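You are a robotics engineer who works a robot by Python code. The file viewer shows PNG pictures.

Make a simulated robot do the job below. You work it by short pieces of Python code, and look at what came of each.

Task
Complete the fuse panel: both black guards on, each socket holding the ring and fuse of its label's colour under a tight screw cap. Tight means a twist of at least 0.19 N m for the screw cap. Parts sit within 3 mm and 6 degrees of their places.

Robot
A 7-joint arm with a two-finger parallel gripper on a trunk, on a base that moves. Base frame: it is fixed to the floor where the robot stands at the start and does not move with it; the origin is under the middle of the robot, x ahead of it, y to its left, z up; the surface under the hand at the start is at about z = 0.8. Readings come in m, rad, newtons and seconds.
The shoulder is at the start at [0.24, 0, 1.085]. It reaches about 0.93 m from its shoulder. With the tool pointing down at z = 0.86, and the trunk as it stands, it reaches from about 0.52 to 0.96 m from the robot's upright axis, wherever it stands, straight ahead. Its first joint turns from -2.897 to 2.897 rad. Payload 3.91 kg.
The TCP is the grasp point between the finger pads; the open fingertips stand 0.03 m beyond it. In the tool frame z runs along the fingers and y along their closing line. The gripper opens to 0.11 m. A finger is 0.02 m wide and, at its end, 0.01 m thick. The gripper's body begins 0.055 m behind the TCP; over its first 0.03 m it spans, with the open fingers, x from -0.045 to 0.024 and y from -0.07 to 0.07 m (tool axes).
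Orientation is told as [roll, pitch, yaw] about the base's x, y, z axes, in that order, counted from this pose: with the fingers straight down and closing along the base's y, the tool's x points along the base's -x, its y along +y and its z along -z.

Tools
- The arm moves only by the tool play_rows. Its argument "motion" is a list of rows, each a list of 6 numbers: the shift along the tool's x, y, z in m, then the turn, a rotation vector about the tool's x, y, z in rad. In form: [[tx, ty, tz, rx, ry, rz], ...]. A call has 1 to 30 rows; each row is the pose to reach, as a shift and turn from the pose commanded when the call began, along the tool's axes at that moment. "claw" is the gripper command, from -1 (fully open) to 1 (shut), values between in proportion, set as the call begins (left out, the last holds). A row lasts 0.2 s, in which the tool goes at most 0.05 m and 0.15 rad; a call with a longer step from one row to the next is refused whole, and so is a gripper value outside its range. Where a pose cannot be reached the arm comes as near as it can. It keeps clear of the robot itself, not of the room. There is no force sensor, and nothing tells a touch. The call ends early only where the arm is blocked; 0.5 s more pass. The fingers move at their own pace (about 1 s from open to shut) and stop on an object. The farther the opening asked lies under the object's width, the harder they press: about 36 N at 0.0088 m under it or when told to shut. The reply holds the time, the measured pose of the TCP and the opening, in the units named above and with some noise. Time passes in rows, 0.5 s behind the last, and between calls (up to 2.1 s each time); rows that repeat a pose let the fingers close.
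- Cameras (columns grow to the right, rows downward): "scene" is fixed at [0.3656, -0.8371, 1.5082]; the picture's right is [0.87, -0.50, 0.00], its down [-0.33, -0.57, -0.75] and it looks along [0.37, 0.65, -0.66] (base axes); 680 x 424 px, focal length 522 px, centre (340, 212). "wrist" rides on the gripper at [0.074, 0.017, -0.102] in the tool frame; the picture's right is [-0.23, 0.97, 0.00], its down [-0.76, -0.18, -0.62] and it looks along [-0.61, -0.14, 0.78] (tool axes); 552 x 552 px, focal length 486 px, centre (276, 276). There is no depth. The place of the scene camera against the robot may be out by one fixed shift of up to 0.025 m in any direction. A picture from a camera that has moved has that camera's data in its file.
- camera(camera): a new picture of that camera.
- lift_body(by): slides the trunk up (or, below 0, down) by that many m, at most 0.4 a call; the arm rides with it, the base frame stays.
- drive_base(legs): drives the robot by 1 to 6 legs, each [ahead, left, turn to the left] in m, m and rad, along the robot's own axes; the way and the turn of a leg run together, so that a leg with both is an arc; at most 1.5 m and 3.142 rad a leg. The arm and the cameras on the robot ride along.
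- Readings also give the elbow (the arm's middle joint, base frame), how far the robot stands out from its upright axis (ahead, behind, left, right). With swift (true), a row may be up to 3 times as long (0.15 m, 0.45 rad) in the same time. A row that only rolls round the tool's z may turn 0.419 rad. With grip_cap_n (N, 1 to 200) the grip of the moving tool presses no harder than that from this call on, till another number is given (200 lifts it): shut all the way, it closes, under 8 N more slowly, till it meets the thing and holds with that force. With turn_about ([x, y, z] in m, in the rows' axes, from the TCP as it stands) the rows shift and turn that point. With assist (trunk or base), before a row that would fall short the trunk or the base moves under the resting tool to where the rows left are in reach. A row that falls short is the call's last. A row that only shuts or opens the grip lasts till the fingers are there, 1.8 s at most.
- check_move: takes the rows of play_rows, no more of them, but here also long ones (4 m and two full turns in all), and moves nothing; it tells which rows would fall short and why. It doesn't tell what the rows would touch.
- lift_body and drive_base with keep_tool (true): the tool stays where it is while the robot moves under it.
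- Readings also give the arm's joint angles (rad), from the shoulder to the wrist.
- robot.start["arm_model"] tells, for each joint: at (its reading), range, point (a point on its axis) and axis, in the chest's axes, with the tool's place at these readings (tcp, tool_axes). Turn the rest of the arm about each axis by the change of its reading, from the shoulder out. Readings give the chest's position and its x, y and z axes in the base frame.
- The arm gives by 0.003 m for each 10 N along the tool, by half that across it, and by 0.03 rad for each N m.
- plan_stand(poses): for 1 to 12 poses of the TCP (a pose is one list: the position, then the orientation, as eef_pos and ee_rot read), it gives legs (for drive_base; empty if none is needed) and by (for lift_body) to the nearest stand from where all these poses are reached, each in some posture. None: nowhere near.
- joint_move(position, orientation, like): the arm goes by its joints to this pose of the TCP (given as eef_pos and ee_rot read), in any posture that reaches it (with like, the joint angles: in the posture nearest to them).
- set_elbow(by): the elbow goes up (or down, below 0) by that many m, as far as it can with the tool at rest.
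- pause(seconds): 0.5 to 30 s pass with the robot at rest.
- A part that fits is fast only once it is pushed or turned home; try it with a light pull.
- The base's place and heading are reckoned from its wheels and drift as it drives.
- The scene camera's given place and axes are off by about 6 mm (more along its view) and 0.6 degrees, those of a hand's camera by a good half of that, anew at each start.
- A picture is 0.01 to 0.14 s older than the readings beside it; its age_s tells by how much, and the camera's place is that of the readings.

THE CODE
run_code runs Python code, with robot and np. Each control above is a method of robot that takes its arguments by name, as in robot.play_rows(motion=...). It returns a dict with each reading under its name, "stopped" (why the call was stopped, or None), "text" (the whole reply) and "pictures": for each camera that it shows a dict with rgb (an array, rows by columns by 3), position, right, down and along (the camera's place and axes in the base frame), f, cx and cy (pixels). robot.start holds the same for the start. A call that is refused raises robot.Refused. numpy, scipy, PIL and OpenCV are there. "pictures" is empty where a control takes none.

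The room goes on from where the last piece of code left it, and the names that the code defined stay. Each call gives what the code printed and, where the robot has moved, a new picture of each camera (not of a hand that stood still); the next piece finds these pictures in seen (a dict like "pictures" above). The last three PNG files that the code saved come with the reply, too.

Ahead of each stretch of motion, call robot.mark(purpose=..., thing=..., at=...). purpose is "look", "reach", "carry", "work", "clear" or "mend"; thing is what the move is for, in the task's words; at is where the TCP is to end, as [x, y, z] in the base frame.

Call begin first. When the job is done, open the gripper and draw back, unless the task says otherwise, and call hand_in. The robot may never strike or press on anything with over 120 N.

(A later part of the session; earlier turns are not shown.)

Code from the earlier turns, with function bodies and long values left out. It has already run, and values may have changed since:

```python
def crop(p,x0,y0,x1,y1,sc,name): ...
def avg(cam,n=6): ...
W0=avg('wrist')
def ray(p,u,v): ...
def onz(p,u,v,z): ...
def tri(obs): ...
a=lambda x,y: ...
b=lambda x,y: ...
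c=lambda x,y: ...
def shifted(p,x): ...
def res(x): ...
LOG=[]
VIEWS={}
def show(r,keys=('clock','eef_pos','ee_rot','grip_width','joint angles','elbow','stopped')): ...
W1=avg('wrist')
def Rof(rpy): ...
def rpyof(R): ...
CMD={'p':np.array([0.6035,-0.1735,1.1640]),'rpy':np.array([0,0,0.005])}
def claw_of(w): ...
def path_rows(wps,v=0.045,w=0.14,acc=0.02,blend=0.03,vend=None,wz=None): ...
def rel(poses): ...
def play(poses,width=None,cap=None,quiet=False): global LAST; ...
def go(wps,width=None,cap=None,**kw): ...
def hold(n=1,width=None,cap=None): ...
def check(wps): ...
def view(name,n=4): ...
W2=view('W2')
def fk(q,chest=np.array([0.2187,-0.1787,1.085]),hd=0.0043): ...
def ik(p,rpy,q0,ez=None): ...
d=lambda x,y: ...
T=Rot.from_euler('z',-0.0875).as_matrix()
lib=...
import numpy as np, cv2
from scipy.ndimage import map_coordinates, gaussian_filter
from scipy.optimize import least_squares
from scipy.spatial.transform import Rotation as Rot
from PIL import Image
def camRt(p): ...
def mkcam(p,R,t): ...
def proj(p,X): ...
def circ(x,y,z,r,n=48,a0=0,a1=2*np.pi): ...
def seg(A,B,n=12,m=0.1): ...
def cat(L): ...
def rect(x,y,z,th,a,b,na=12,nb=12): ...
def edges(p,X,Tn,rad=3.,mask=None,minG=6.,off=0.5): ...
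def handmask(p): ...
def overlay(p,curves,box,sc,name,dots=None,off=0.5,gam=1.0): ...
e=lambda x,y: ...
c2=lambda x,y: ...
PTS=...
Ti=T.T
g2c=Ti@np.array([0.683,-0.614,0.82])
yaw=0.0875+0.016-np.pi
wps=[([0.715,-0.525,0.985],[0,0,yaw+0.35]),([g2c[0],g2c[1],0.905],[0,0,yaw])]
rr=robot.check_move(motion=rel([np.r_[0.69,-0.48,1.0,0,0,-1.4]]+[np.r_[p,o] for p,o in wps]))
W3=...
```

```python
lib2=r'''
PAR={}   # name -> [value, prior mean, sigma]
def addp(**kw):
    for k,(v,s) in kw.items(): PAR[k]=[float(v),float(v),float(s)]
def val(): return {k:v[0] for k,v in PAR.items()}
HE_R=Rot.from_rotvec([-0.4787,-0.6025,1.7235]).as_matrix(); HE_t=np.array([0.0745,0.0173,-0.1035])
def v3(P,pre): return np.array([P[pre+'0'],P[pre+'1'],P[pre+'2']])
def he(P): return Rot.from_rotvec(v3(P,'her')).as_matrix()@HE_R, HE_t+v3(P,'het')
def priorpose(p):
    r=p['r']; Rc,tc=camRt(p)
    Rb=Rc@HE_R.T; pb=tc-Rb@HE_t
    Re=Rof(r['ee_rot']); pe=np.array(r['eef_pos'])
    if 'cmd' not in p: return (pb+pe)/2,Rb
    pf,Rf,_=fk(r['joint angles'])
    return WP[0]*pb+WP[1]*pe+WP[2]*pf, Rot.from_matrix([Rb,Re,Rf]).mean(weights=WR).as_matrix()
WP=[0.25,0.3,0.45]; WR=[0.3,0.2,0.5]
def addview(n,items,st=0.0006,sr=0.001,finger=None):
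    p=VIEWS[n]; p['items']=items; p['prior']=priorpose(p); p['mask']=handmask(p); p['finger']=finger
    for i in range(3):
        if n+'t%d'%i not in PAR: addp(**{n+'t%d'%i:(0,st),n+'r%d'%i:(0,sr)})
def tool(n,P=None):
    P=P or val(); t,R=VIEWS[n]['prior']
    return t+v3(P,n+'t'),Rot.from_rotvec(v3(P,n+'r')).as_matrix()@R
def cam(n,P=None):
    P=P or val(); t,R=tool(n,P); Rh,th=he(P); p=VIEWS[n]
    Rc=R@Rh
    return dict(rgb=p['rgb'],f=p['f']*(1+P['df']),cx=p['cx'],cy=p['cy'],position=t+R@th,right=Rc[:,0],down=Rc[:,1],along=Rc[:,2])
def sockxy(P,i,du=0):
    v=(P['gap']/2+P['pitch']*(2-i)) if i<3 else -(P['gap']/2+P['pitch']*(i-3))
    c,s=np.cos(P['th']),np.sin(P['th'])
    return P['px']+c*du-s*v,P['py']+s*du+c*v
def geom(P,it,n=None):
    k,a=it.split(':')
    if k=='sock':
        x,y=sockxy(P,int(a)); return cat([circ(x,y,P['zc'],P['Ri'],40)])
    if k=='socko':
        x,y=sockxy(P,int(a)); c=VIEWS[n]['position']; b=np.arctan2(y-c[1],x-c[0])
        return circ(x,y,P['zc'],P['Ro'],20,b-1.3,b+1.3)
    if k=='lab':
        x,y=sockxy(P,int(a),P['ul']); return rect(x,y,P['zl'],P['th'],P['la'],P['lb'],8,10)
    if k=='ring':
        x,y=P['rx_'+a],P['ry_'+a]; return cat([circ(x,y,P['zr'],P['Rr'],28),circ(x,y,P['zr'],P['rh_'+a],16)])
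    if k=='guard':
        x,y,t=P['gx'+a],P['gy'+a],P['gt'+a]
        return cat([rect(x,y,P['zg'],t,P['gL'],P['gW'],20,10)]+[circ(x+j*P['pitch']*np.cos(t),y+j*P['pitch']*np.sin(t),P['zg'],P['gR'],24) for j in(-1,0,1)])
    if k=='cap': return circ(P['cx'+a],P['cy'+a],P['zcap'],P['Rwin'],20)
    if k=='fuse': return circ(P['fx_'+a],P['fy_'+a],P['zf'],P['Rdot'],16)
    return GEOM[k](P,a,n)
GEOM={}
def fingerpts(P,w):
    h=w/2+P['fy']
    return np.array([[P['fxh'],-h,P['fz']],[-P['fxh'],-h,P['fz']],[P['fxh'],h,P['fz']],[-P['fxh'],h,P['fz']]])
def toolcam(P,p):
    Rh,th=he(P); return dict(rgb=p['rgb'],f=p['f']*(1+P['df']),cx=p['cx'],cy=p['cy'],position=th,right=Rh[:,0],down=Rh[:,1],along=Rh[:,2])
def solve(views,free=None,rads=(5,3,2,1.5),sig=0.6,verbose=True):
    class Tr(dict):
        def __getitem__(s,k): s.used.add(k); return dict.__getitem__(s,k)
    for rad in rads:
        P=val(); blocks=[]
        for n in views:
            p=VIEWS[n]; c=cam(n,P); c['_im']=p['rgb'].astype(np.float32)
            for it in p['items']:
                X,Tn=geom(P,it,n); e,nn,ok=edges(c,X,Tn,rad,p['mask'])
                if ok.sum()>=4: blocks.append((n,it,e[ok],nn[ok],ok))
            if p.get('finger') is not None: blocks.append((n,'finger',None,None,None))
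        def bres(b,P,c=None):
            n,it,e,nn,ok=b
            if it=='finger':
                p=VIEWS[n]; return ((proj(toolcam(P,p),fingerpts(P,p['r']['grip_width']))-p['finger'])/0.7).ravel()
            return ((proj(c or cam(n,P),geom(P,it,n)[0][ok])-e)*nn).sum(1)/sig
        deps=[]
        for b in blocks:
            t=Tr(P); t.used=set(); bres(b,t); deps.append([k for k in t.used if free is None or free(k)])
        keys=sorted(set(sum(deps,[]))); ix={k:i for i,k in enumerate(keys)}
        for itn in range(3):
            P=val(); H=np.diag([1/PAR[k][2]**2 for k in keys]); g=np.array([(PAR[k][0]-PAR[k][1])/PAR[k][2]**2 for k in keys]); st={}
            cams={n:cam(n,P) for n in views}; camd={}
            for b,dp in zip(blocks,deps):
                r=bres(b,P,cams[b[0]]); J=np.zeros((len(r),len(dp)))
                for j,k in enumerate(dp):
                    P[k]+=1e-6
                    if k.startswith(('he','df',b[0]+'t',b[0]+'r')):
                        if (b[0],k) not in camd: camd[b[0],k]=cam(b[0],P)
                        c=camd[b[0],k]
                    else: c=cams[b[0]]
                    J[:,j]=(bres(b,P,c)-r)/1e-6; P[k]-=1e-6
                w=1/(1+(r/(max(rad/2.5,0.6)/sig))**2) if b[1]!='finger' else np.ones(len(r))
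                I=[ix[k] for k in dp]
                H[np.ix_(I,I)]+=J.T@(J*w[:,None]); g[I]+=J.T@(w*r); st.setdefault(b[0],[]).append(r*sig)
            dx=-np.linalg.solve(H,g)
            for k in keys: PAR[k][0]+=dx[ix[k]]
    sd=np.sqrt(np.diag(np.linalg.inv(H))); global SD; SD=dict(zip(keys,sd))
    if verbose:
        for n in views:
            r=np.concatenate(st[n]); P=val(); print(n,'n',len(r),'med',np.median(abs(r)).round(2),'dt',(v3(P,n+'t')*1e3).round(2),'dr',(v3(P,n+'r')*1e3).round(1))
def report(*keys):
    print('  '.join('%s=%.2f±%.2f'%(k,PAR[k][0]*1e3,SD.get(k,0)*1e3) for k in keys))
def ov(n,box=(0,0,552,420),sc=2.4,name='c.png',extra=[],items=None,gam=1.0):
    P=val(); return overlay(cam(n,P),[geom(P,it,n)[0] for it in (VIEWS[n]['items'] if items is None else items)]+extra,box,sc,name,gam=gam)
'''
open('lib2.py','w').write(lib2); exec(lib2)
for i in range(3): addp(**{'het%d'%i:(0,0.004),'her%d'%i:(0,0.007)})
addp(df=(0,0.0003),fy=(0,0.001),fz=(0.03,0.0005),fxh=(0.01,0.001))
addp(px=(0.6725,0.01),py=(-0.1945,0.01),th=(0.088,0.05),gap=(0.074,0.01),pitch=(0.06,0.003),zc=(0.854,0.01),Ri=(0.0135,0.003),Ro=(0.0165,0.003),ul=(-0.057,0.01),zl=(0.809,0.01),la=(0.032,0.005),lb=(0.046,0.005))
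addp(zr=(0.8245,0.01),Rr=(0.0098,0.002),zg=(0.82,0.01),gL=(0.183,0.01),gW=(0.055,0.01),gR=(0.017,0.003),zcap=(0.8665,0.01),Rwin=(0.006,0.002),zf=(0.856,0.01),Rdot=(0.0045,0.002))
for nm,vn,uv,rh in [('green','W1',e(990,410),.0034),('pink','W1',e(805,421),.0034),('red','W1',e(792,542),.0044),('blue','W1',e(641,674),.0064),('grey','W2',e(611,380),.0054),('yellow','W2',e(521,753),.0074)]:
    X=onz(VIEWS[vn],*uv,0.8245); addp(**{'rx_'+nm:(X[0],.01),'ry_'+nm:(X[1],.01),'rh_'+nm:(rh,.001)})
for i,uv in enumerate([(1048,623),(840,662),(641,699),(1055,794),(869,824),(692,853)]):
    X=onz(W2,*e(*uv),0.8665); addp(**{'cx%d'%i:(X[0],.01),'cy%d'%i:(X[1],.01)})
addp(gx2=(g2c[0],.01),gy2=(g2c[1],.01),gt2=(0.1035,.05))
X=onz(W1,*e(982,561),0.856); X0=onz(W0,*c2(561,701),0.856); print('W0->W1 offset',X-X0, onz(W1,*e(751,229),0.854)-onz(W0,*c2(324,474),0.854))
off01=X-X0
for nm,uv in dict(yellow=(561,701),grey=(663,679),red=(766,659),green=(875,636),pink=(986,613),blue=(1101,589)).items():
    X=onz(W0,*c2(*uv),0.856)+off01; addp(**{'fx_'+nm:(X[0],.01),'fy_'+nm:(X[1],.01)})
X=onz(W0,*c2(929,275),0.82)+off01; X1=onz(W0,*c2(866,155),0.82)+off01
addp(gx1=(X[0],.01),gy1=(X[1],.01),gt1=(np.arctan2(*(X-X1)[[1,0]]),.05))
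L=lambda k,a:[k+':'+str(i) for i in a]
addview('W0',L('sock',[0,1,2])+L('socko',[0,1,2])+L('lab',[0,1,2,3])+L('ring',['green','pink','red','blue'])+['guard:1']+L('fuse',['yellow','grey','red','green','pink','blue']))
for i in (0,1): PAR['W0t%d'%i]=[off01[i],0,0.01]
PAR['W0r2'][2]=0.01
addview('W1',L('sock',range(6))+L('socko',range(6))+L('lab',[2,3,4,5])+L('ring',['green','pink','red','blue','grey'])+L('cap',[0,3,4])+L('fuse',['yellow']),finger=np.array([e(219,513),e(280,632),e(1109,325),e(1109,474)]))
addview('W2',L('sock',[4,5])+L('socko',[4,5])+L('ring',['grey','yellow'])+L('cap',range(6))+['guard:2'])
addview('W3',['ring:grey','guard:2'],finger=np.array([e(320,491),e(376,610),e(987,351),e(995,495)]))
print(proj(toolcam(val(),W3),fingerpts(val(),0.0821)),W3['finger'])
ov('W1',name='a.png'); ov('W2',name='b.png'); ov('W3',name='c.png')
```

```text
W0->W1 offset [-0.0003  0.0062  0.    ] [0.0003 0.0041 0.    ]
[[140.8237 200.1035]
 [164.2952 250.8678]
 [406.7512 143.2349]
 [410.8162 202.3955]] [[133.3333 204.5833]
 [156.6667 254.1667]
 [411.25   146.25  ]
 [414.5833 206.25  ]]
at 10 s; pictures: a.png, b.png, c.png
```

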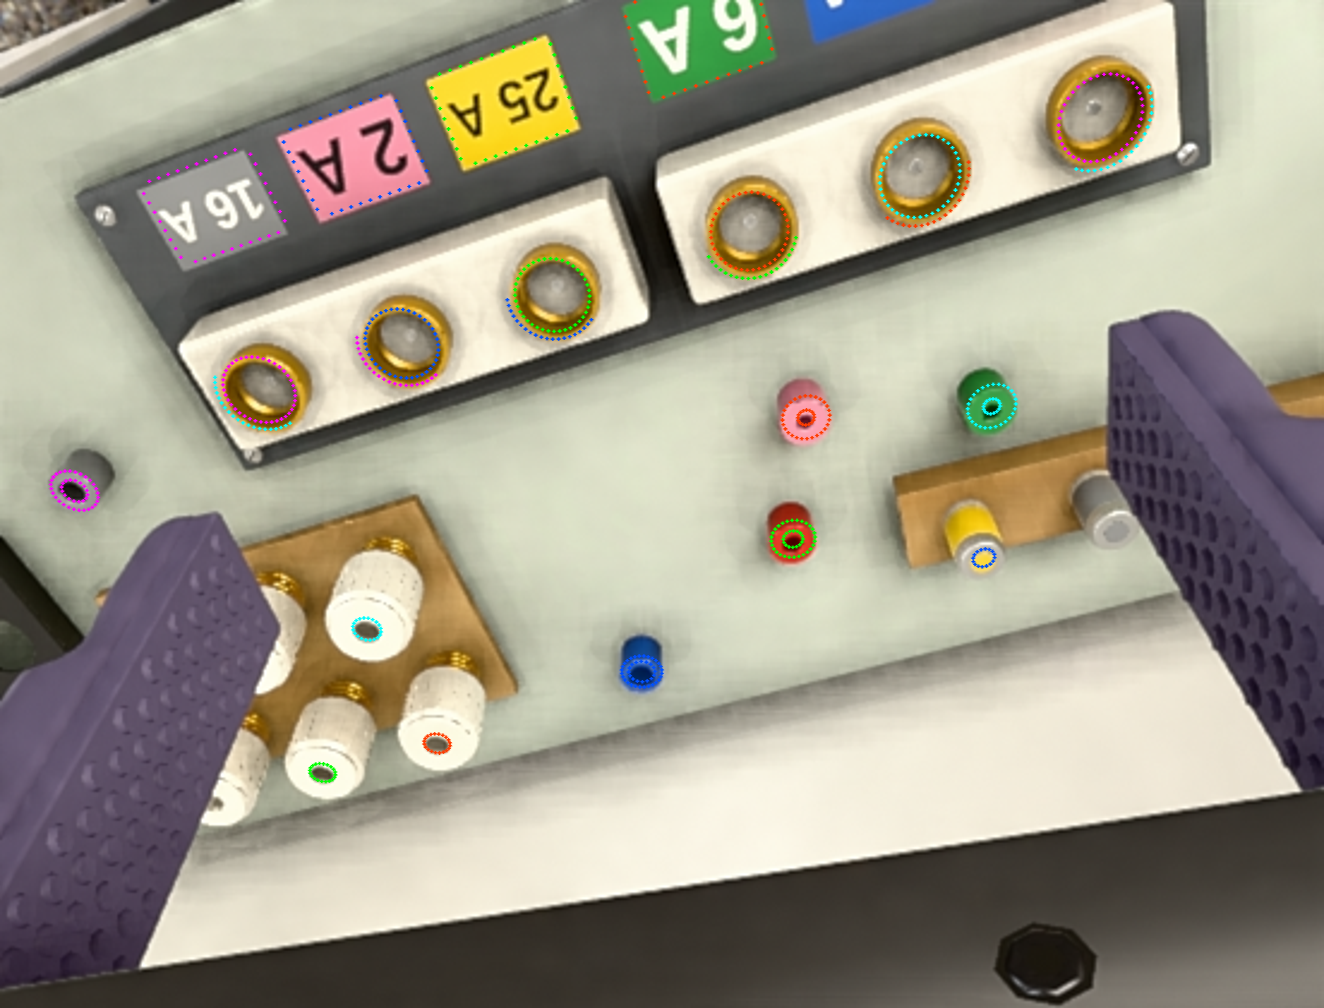

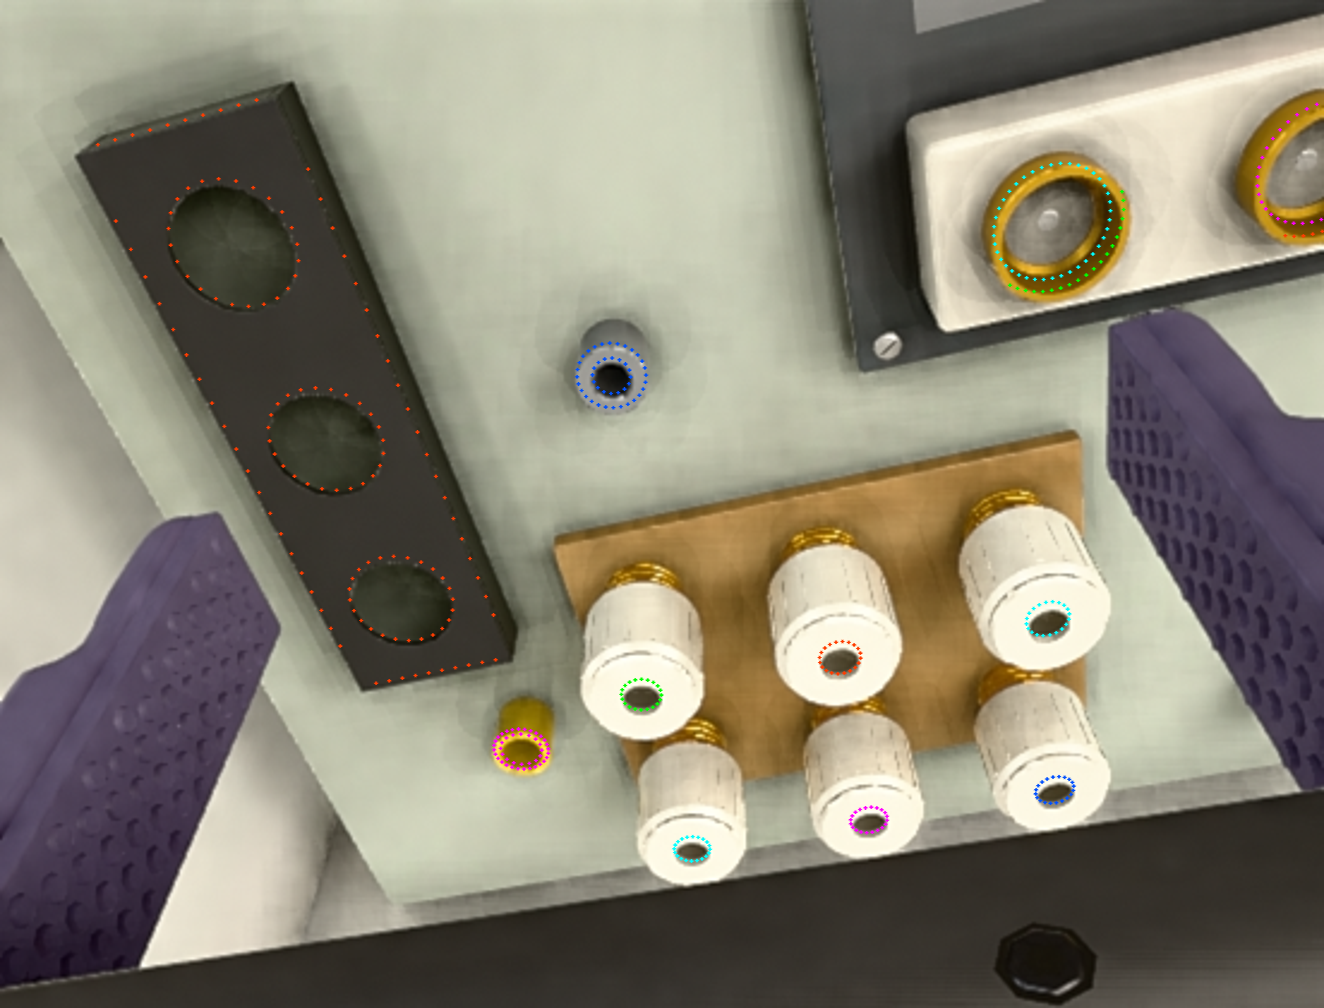

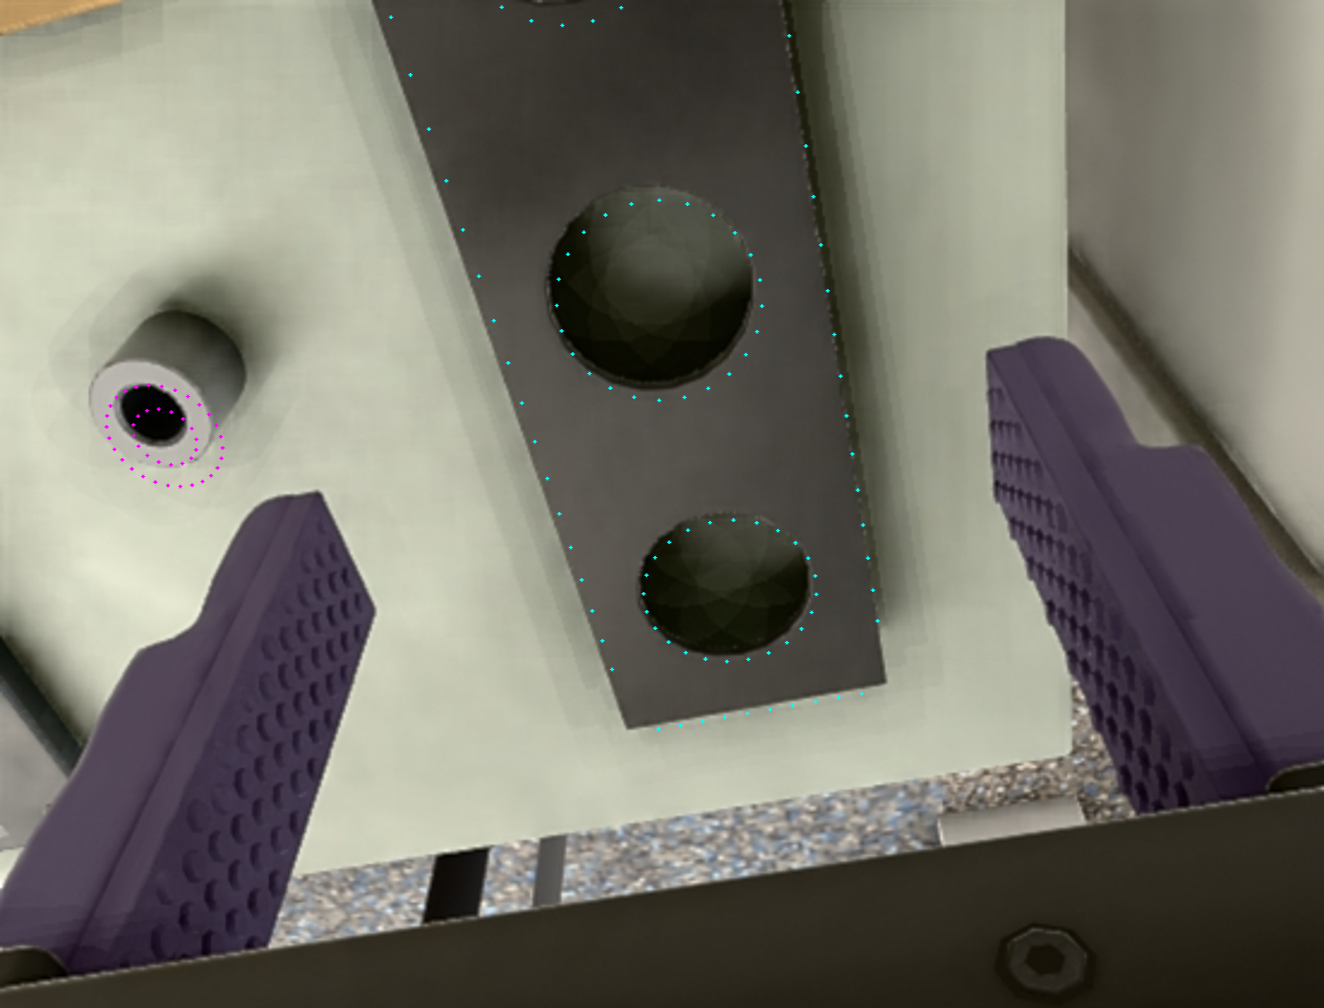

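```python
def centre(P,it):
    k,a=it.split(':')
    if k=='sock': return np.r_[sockxy(P,int(a)),P['zc']]
    if k=='ring': return np.array([P['rx_'+a],P['ry_'+a],P['zr']])
    if k=='cap': return np.array([P['cx'+a],P['cy'+a],P['zcap']])
    if k=='fuse': return np.array([P['fx_'+a],P['fy_'+a],P['zf']])
    if k=='gh':
        g,j=a.split(','); j=int(j); t=P['gt'+g]; return np.array([P['gx'+g]+j*P['pitch']*np.cos(t),P['gy'+g]+j*P['pitch']*np.sin(t),P['zg']])
    if k=='labc':
        i,j,l=[int(x) for x in a.split(',')]; x,y=sockxy(P,i,P['ul']+j*P['la']/2); return np.array([x-np.sin(P['th'])*l*P['lb']/2,y+np.cos(P['th'])*l*P['lb']/2,P['zl']])
def seed(obs,free=None):
    P=val(); keys=[k for k in P if free is None or free(k)]
    def f(x):
        P.update(zip(keys,x)); r=[(x-np.array([PAR[k][1] for k in keys]))/np.array([PAR[k][2] for k in keys])]
        for n,o_ in obs.items():
            c=cam(n,P); r.append((proj(c,[centre(P,it) for it in o_])-np.array(list(o_.values()))).ravel()/0.6)
            p=VIEWS[n]
            if p.get('finger') is not None: r.append(((proj(toolcam(P,p),fingerpts(P,p['r']['grip_width']))-p['finger'])/0.7).ravel())
        return np.concatenate(r)
    o=least_squares(f,[P[k] for k in keys],x_scale=[PAR[k][2] for k in keys],max_nfev=8)
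    for k,x in zip(keys,o.x): PAR[k][0]=x
    print('seed cost',o.cost)
obs={'W0':{'sock:0':c2(574,398),'sock:1':c2(446,437),'sock:2':c2(324,474),'ring:green':c2(563,584),'ring:pink':c2(416,591),'ring:red':c2(428,677),'ring:blue':c2(327,770),'gh:1,-1':c2(866,155),'gh:1,0':c2(929,275),
 'labc:0,-1,-1':c2(469,217),'labc:0,-1,1':c2(571,187),'labc:0,1,1':c2(593,257),'labc:0,1,-1':c2(494,290),
 **{'fuse:'+k:c2(*v) for k,v in dict(yellow=(561,701),grey=(663,679),red=(766,659),green=(875,636),pink=(986,613),blue=(1101,589)).items()}},
'W1':{'sock:0':e(1101,113),'sock:1':e(921,173),'sock:2':e(751,229),'sock:3':e(555,294),'sock:4':e(406,344),'sock:5':e(263,392),'ring:green':e(990,410),'ring:pink':e(805,421),'ring:red':e(792,542),'ring:blue':e(641,674),'ring:grey':e(73,488),'cap:0':e(367,630),'cap:3':e(436,744),'cap:4':e(322,773),'fuse:yellow':e(982,561),
 'labc:5,-1,-1':e(138,190),'labc:5,-1,1':e(243,151),'labc:5,1,1':e(287,231),'labc:5,1,-1':e(185,269),'labc:3,-1,-1':e(427,78),'labc:3,1,1':e(580,127)},
'W2':{'sock:5':e(1058,234),'ring:grey':e(611,380),'ring:yellow':e(521,753),'gh:2,-1':e(232,250),'gh:2,0':e(326,446),'gh:2,1':e(401,605),**{'cap:%d'%i:e(*uv) for i,uv in enumerate([(1048,623),(840,662),(641,699),(1055,794),(869,824),(692,853)])}},
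'W3':{'ring:grey':e(152,414),'gh:2,0':e(650,290),'gh:2,-1':e(724,587)}}
seed(obs)
addp(zt=(PAR['zr'][0]-0.02,0.01))
PAR['Rwin'][0]=0.0053; PAR['gW'][0]=0.056; PAR['Rr'][0]=0.01
_geom0=geom
def geom(P,it,n=None):
    k,a=it.split(':')
    if k=='ring':
        x,y=P['rx_'+a],P['ry_'+a]; c=VIEWS[n]['position']; b=np.arctan2(y-c[1],x-c[0])
        return cat([circ(x,y,P['zr'],P['Rr'],18,b-1.6,b+1.6),circ(x,y,P['zt'],P['Rr'],12,b+np.pi-1.2,b+np.pi+1.2),circ(x,y,P['zr'],P['rh_'+a],16)])
    if k=='guard':
        x,y,t=P['gx'+a],P['gy'+a],P['gt'+a]; c,s=np.cos(t),np.sin(t); C=VIEWS[n]['position']
        lu,lv=c*(C[0]-x)+s*(C[1]-y),-s*(C[0]-x)+c*(C[1]-y)
        K=lambda i,j,z:np.array([x+c*i*P['gL']/2-s*j*P['gW']/2,y+s*i*P['gL']/2+c*j*P['gW']/2,z])
        out=[]
        for j in(-1,1):
            z=P['zt'] if lv*j>0.03 else P['zg']; out.append(seg(K(-1,j,z),K(1,j,z),24,.04))
            z=P['zt'] if lu*j>0.095 else P['zg']; out.append(seg(K(j,-1,z),K(j,1,z),12))
        return cat(out+[circ(x+j*P['pitch']*c,y+j*P['pitch']*s,P['zg'],P['gR'],24) for j in(-1,0,1)])
    return _geom0(P,it,n)
solve(['W0','W1','W2','W3'],rads=(2.5,2,1.5,1.5))
ALLK='het0 het1 het2 her0 her1 her2 fy fz fxh px py th gap pitch zc Ri Ro zl zt zr Rr zg gL gW gR zcap Rwin zf'.split()
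report(*ALLK); report('gx2','gy2','gt2',*['rh_'+k for k in('pink','green','red','grey','blue','yellow')])
ov('W1',name='a.png'); ov('W2',name='b.png'); ov('W3',name='c.png')
```

```text
seed cost 19.90181716585565
W0 n 707 med 0.14 dt [-2.06  4.46  0.44] dr [-0.  -0.4  4. ]
W1 n 797 med 0.12 dt [-0.43 -0.29 -0.11] dr [ 0.6  0.5 -0.3]
W2 n 431 med 0.13 dt [ 0.05 -0.56 -0.45] dr [-0.4  0.4 -0.3]
W3 n 143 med 0.23 dt [0.14 0.75 0.15] dr [-0.   0.6  0.1]
het0=-0.01±0.52  het1=-0.09±0.22  het2=3.86±0.85  her0=-1.62±0.93  her1=-5.32±1.63  her2=-4.14±1.43  fy=0.96±0.28  fz=29.92±0.49  fxh=9.88±0.10  px=674.76±0.53  py=-192.37±0.50  th=99.12±1.56  gap=74.04±0.16  pitch=59.98±0.11  zc=852.36±0.89  Ri=13.88±0.04  Ro=13.88±0.05  zl=810.28±0.91  zt=801.56±0.97  zr=820.85±0.94  Rr=10.48±0.05  zg=819.50±0.96  gL=183.31±0.37  gW=55.65±0.14  gR=16.63±0.05  zcap=864.31±1.02  Rwin=5.53±0.05  zf=852.92±1.27
gx2=736.45±0.46  gy2=-550.87±0.47  gt2=110.25±1.84  rh_pink=3.03±0.13  rh_green=3.24±0.13  rh_red=4.10±0.14  rh_grey=5.26±0.06  rh_blue=6.10±0.17  rh_yellow=7.34±0.16
at 10 s; pictures: a.png, b.png, c.png
```

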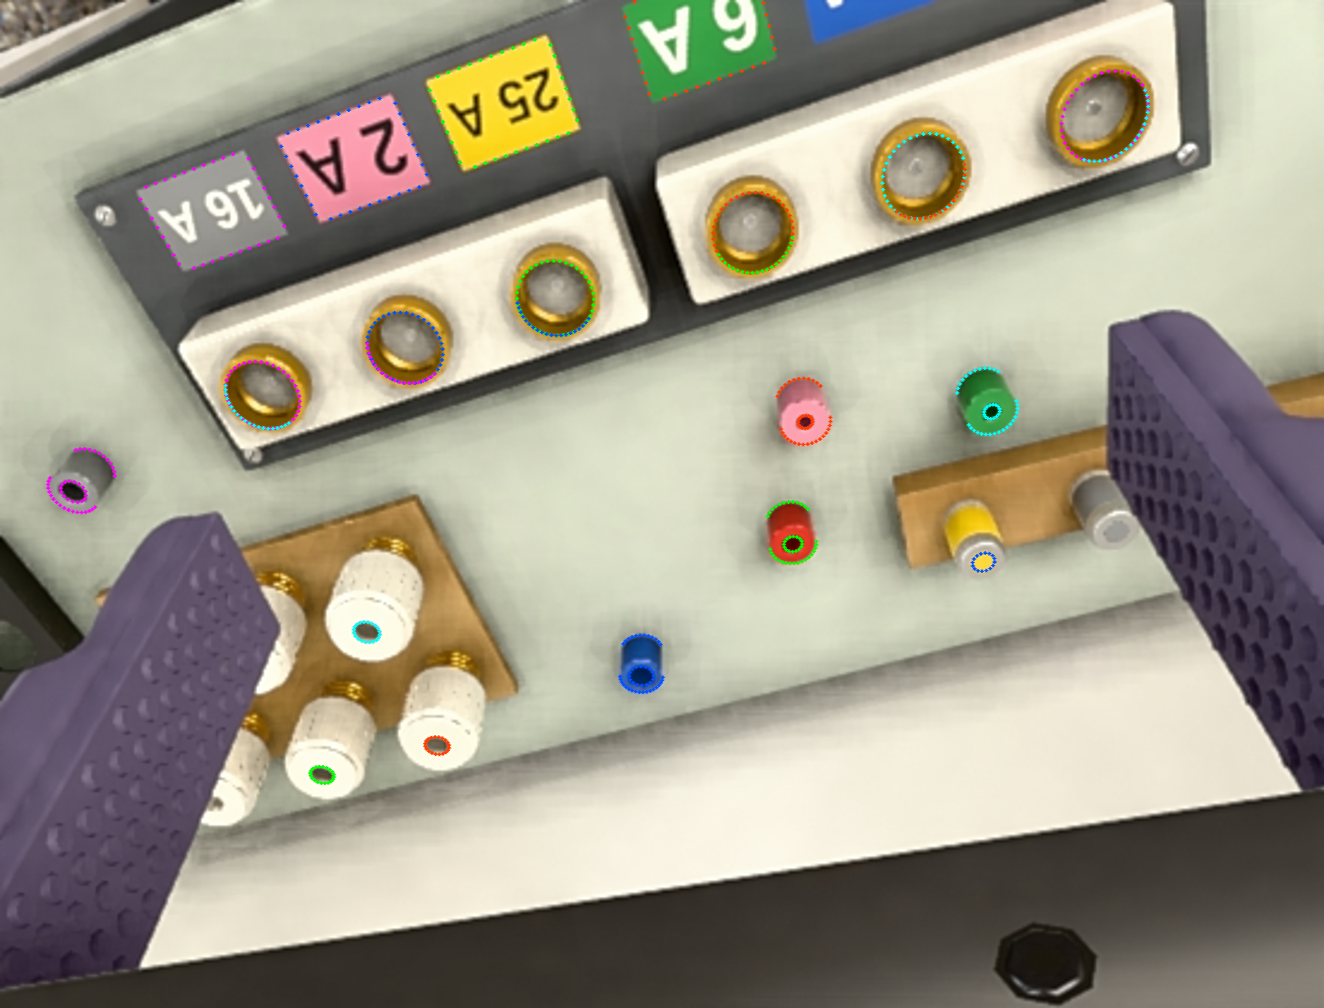

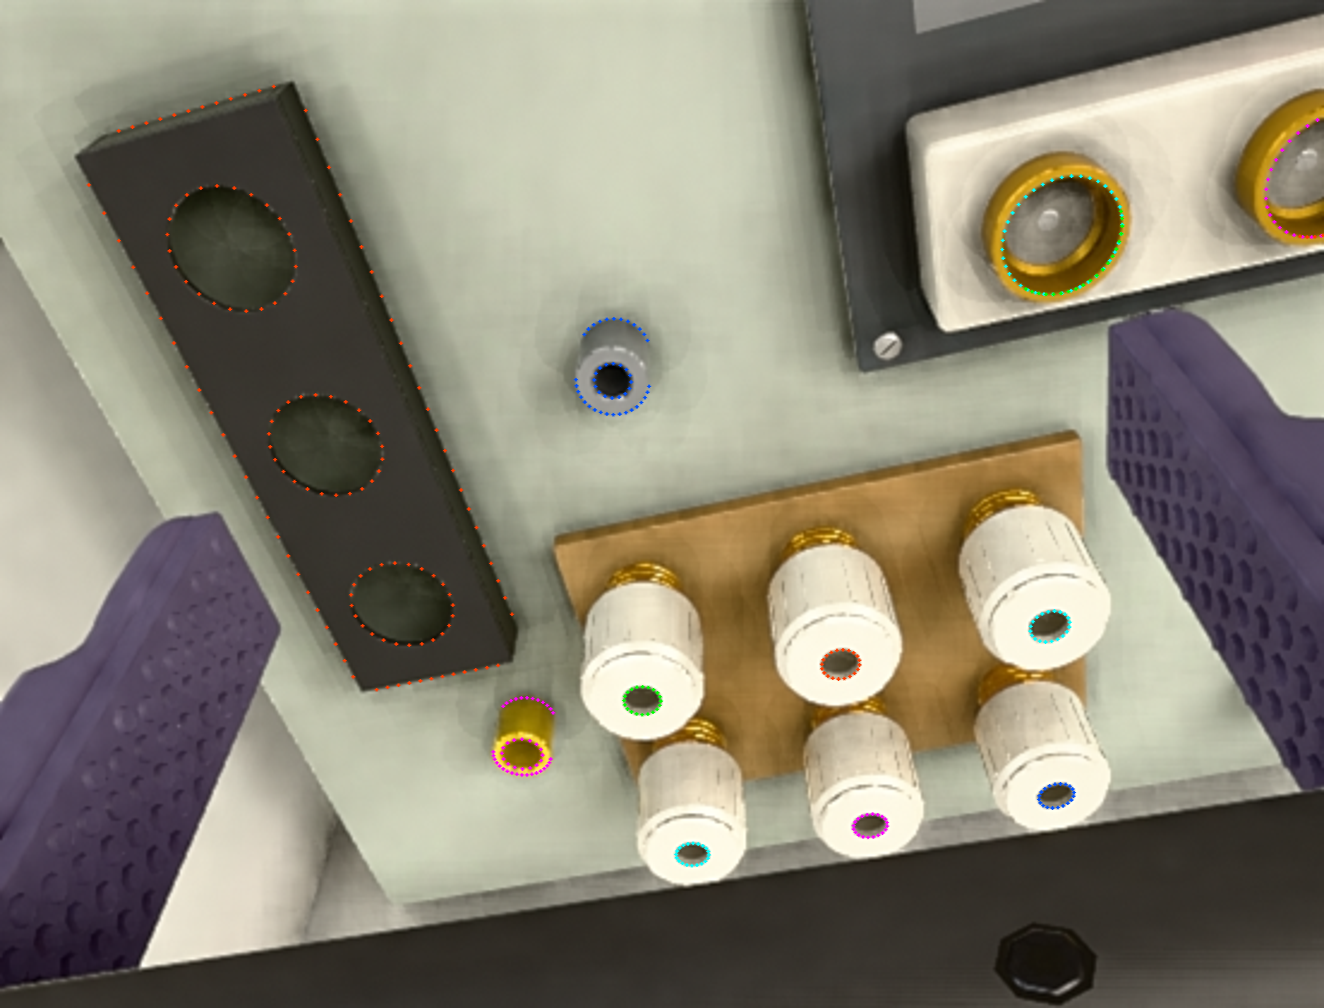

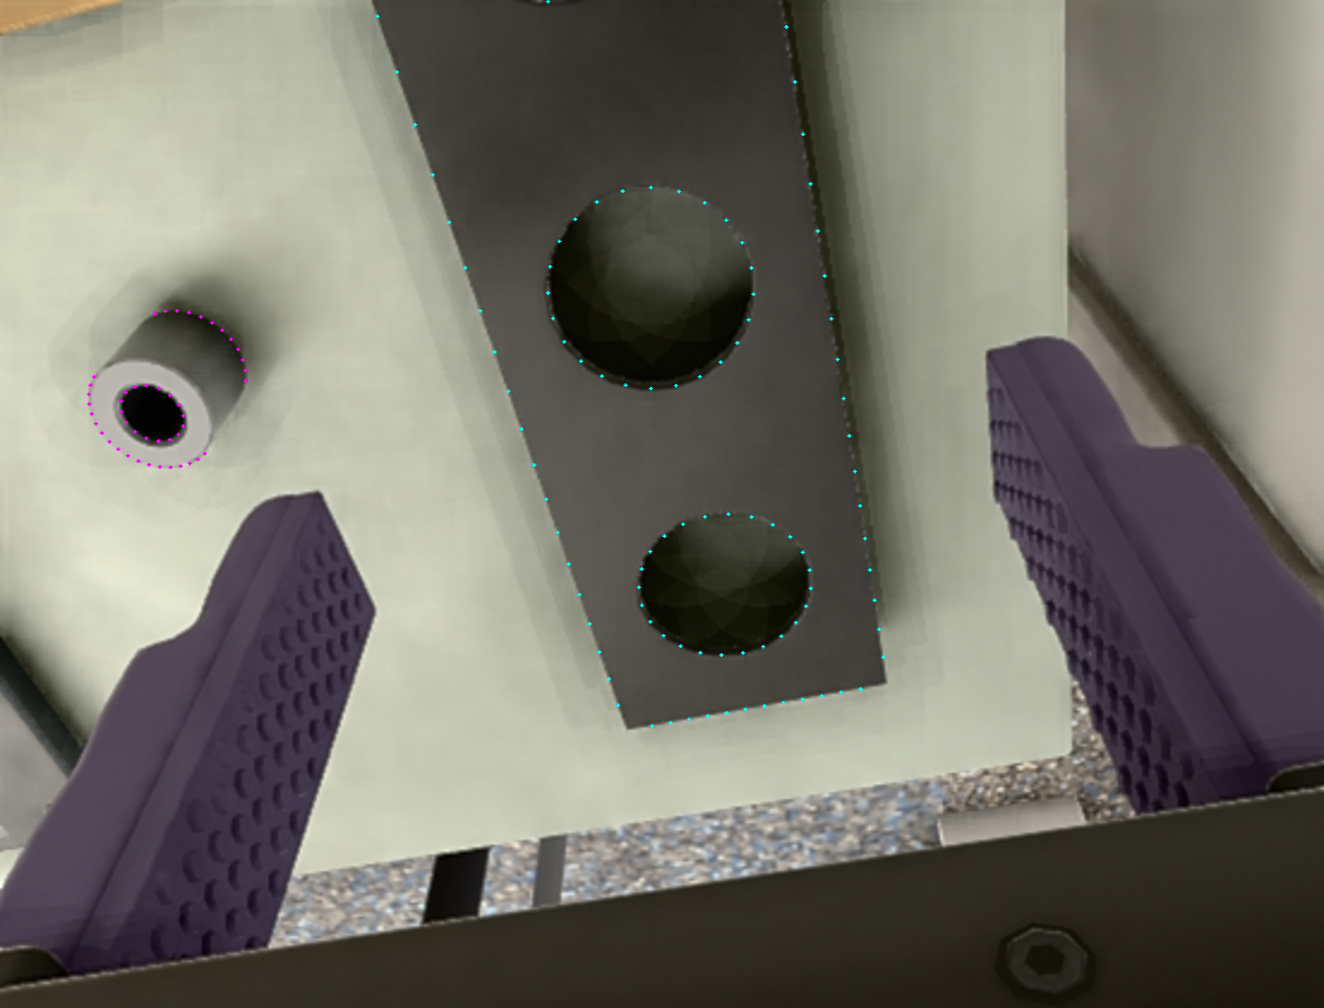

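```python
PAR['Ro'][0]=0.0159
solve(['W0','W1','W2','W3'],rads=(1.2,1.2,1.2))
report(*ALLK)
def aim(n,p,rpy):
    """command that puts the true tool at (p,rpy), from the error seen in view n"""
    t,R=tool(n); cp,cr=VIEWS[n]['cmd']
    dr=rpyof(R)-cr; dr=(dr+np.pi)%(2*np.pi)-np.pi
    return np.array(p)-(t-cp), np.array(rpy)-dr
t,R=tool('W3'); print(t,rpyof(R),W3['cmd'])
P=val()
tp,tr=aim('W3',[P['gx2'],P['gy2'],P['zt']+0.034],[0,0,P['gt2']-np.pi]); print(tp,tr)
```

```text
W0 n 663 med 0.14 dt [-1.93  4.5   0.42] dr [-0.  -0.2  4. ]
W1 n 763 med 0.13 dt [-0.4  -0.24 -0.21] dr [ 0.6  0.4 -0.2]
W2 n 429 med 0.12 dt [ 0.02 -0.54 -0.4 ] dr [-0.4  0.3 -0.2]
W3 n 138 med 0.24 dt [0.14 0.67 0.21] dr [-0.1  0.7 -0.1]
het0=0.01±0.52  het1=-0.03±0.22  het2=3.82±0.85  her0=-1.32±0.94  her1=-5.29±1.64  her2=-4.10±1.43  fy=0.98±0.28  fz=29.92±0.49  fxh=9.88±0.10  px=674.76±0.53  py=-192.38±0.50  th=99.25±1.56  gap=74.04±0.16  pitch=59.96±0.11  zc=852.31±0.89  Ri=13.87±0.04  Ro=15.88±0.06  zl=810.38±0.91  zt=801.57±0.97  zr=820.88±0.94  Rr=10.47±0.05  zg=819.60±0.97  gL=183.29±0.37  gW=55.64±0.14  gR=16.67±0.05  zcap=864.34±1.02  Rwin=5.53±0.05  zf=852.94±1.27
[ 0.732  -0.5519  0.9045] [-0.0045 -0.0025 -3.0414] (array([ 0.734, -0.552,  0.905]), array([ 0.    ,  0.    , -3.0381]))
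[ 0.7384 -0.5511  0.836 ] [ 0.0045  0.0025 -3.0283]
at 10 s; pictures: none, as the robot has not moved
```

```python
gp=np.array([0.7378,-0.5510,0.836]); gy=-3.030
robot.mark(purpose='reach',thing='black guard',at=gp.tolist())
go([(gp,[0,0,gy])],v=0.03,acc=0.015)
hold(1,width=0.0,cap=32)
W4=view('W4'); crop(W4,0,0,552,420,2.4,'c.png')
```

```text
t 11.1 n 4 cmd [ 0.7378 -0.551   0.836 ] err mm [ 0.4  0.7 -2.4] mrad [ 0. -3. -1.] w 0.0821 q [1.487, 1.686, -1.808, 1.559, -1.449, 1.333, -0.065] stop None
t 12.6 n 1 cmd [ 0.7378 -0.551   0.836 ] err mm [ 0.3 -0.3 -0.6] mrad [ 0. -3. -1.] w 0.0554 q [1.489, 1.688, -1.806, 1.559, -1.449, 1.333, -0.066] stop None
at 13 s; pictures: scene, wrist, c.png
```

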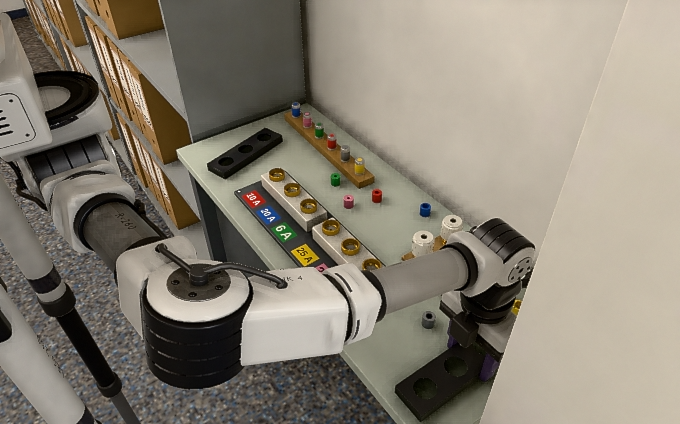

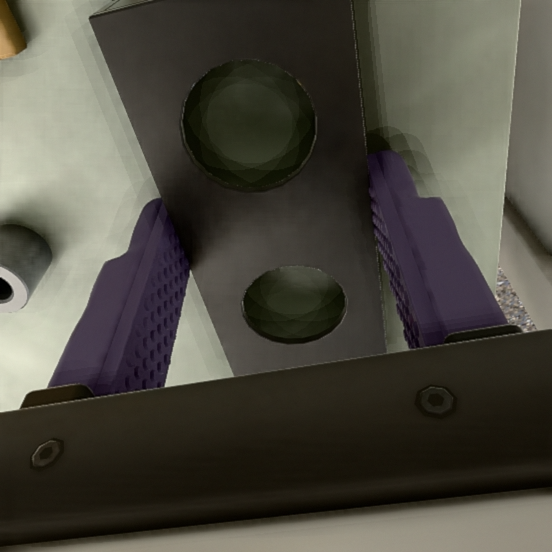

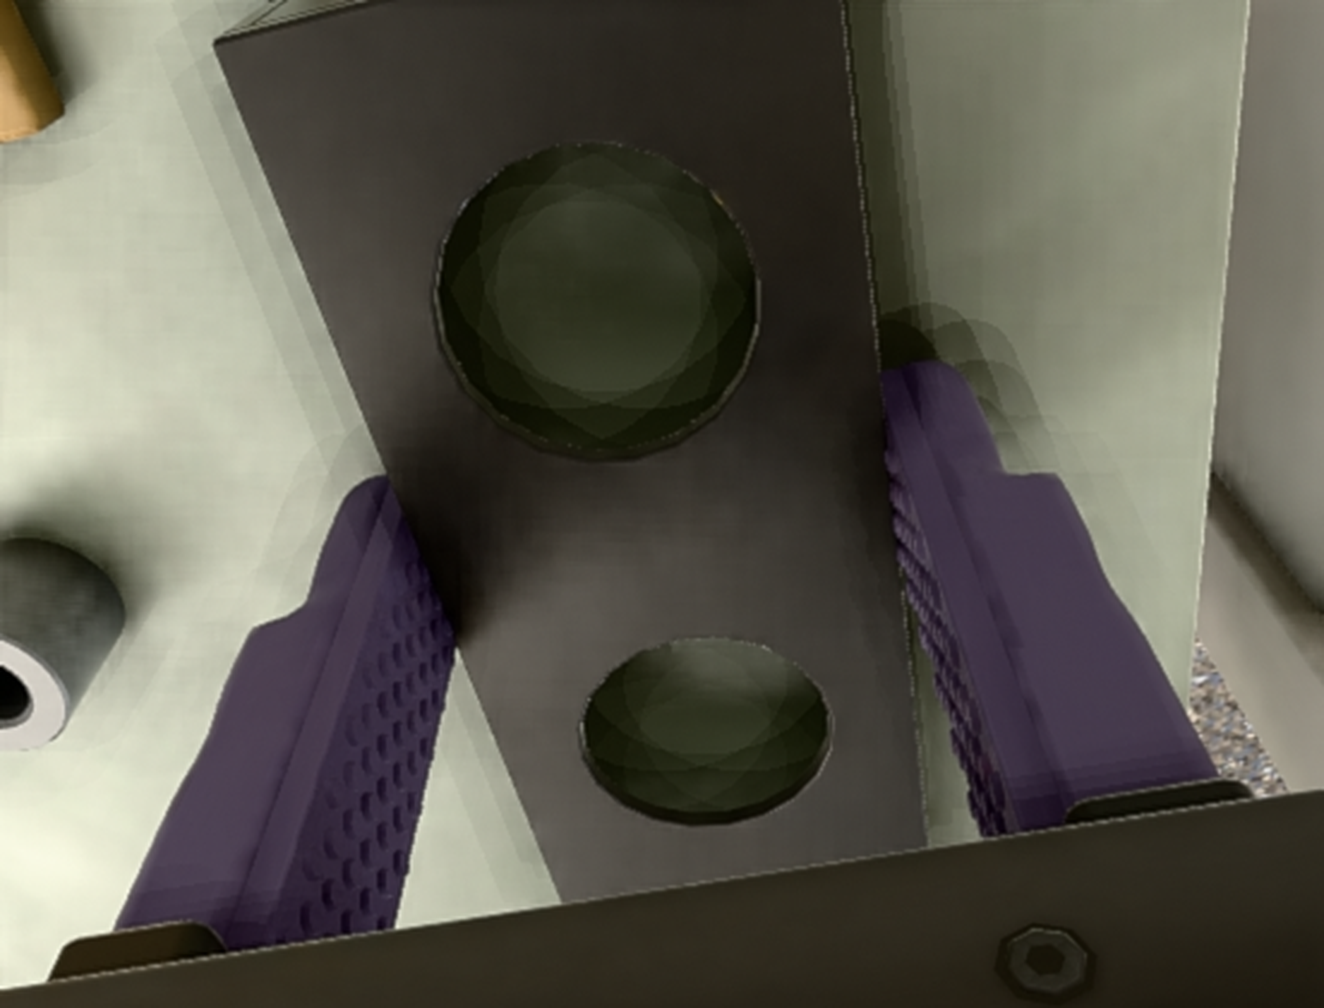

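```python
def onzc(n,uv,z): return onz(cam(n),*uv,z)
addview('W4',['guard:2b','ring:grey'])
P=val()
A=onzc('W4',e(598,312),P['zg']); B=onzc('W4',e(707,736),P['zg']); print(A,B,np.linalg.norm(A-B), P['gx2'],P['gy2'])
addp(gx2b=(B[0],.01),gy2b=(B[1],.01),gt2b=(P['gt2'],.05))
solve(['W4'],free=lambda k:k.endswith('2b'),rads=(6,4,2))
solve(['W0','W1','W2','W3','W4'],rads=(3,2,1.2,1.2))
report(*ALLK); report('gx2b','gy2b','gt2b','gt2')
t,R=tool('W4'); P=val(); print(t,rpyof(R),R.T@(np.array([P['gx2b'],P['gy2b'],P['zg']])-t))
ov('W4',name='c.png')
S2=avg('scene',3); crop(S2,360,260,560,424,6,'a.png')
```

```text
[ 0.7673 -0.5489  0.8196] [ 0.7077 -0.5547  0.8196] 0.05987371621574627 0.7364357920116986 -0.550944053097955
W4 n 82 med 0.47 dt [0. 0. 0.] dr [0. 0. 0.]
W0 n 662 med 0.14 dt [-1.98  4.6   0.46] dr [ 0.  -0.1  4.1]
W1 n 765 med 0.13 dt [-0.46 -0.24 -0.18] dr [ 0.5  0.4 -0.2]
W2 n 429 med 0.12 dt [ 0.06 -0.74 -0.39] dr [-0.6  0.4 -0.3]
W3 n 139 med 0.22 dt [0.53 0.31 0.1 ] dr [-0.2  0.6 -0.1]
W4 n 85 med 0.27 dt [-0.4   0.57  0.04] dr [0.  0.3 0.1]
het0=0.08±0.48  het1=-0.04±0.21  het2=3.89±0.80  her0=-1.38±0.92  her1=-5.94±1.45  her2=-3.98±1.41  fy=0.97±0.26  fz=29.91±0.49  fxh=9.88±0.10  px=675.01±0.50  py=-192.42±0.46  th=99.12±1.54  gap=74.10±0.15  pitch=60.00±0.09  zc=852.08±0.81  Ri=13.89±0.03  Ro=15.89±0.06  zl=810.09±0.83  zt=801.20±0.85  zr=820.66±0.84  Rr=10.48±0.05  zg=819.31±0.86  gL=183.51±0.32  gW=55.69±0.12  gR=16.75±0.04  zcap=864.21±0.93  Rwin=5.54±0.05  zf=852.80±1.20
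gx2b=706.44±0.42  gy2b=-553.99±0.38  gt2b=94.03±1.98  gt2=109.41±1.80
[ 0.7368 -0.551   0.8354] [ 0.0009  0.0042 -3.0299] [-0.0306 -0.0004  0.016 ]
at 13 s; pictures: c.png, a.png
```

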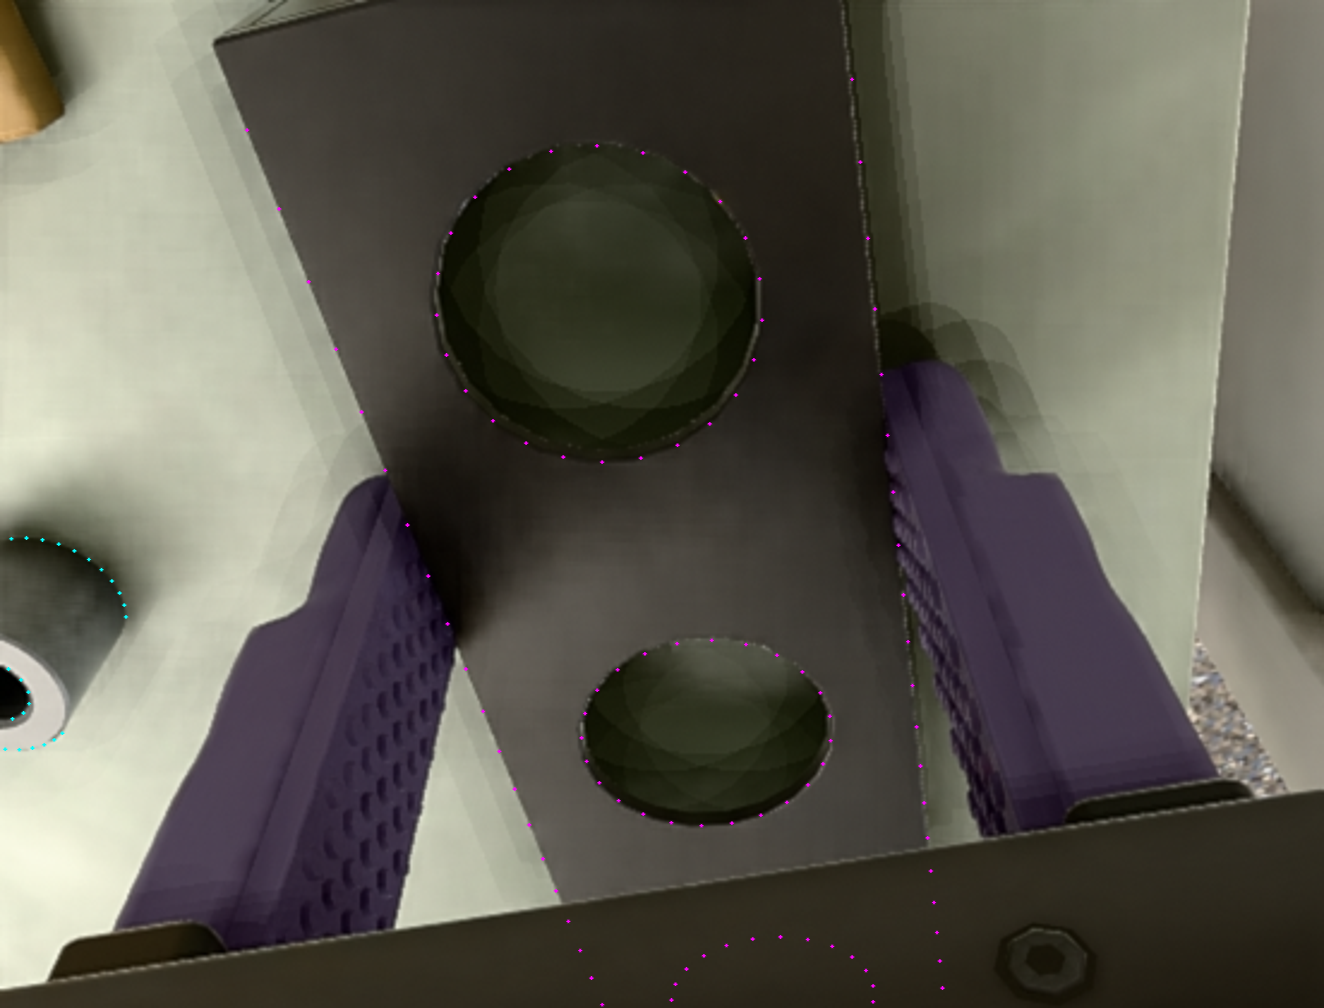

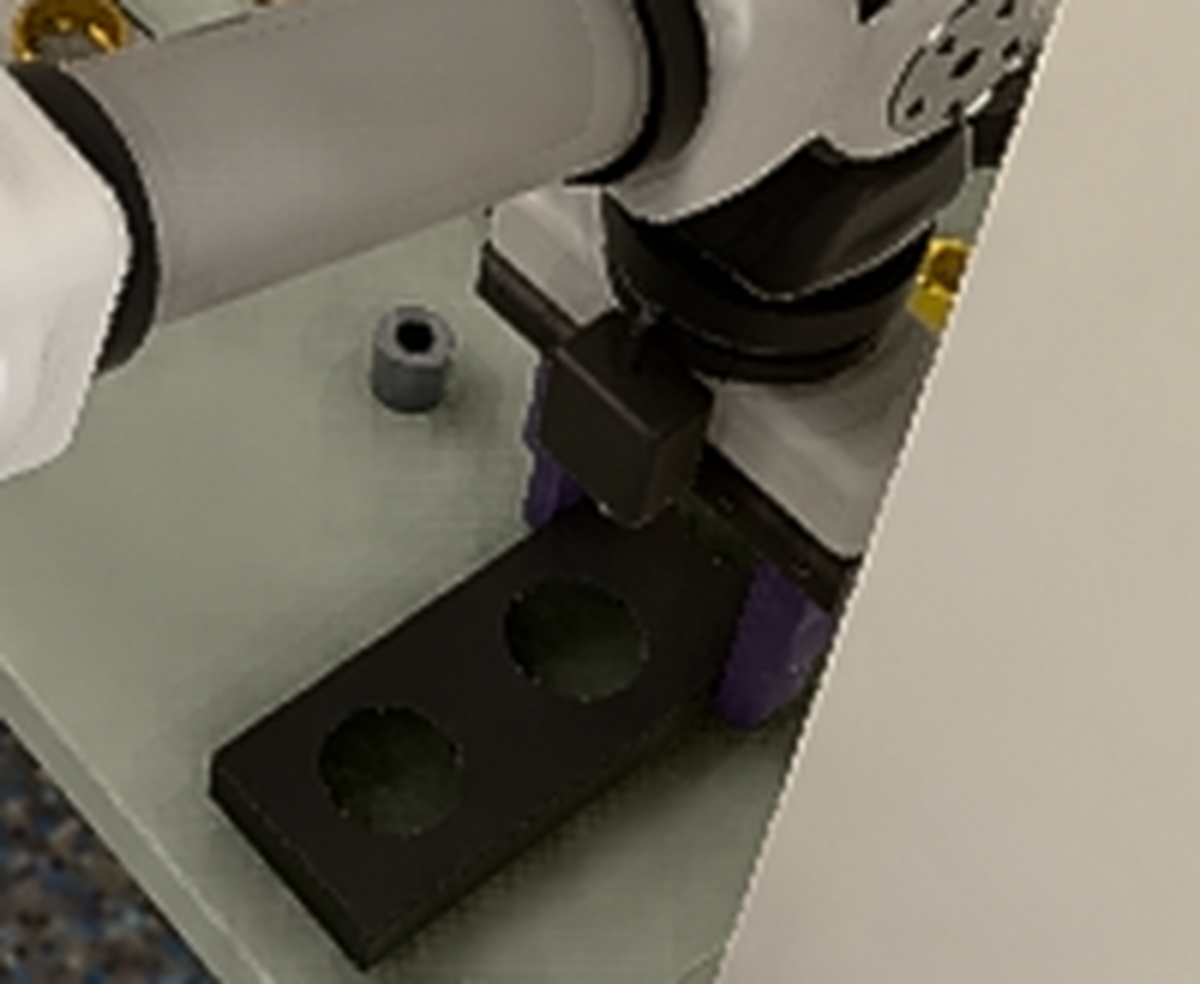

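```python
P=val(); th=P['th']; U=np.array([np.cos(th),np.sin(th),0]); V=np.array([-np.sin(th),np.cos(th),0])
s4=np.r_[sockxy(P,4),0]
tp=s4+0.0306*V+[0,0,0.896]; ty=th-np.pi/2
robot.mark(purpose='carry',thing='black guard',at=tp.tolist())
go([(CMD['p']+[-0.005,0,0.085],[0,0,gy]),(tp+[0,0,0.028],[0,0,ty]),(tp,[0,0,ty])],v=0.04,w=0.148,acc=0.016,blend=[0.035,0.03],vend=0.006)
W5=view('W5'); crop(W5,0,0,552,420,2.4,'c.png')
```

```text
t 16.2 n 16 cmd [ 0.6816 -0.2585  0.896 ] err mm [-0.7  0.9 -2.3] mrad [ 8.  4. -1.] w 0.0554 q [1.349, 1.77, -1.625, 2.255, -1.443, 1.4, -0.775] stop None
at 16 s; pictures: scene, wrist, c.png
```

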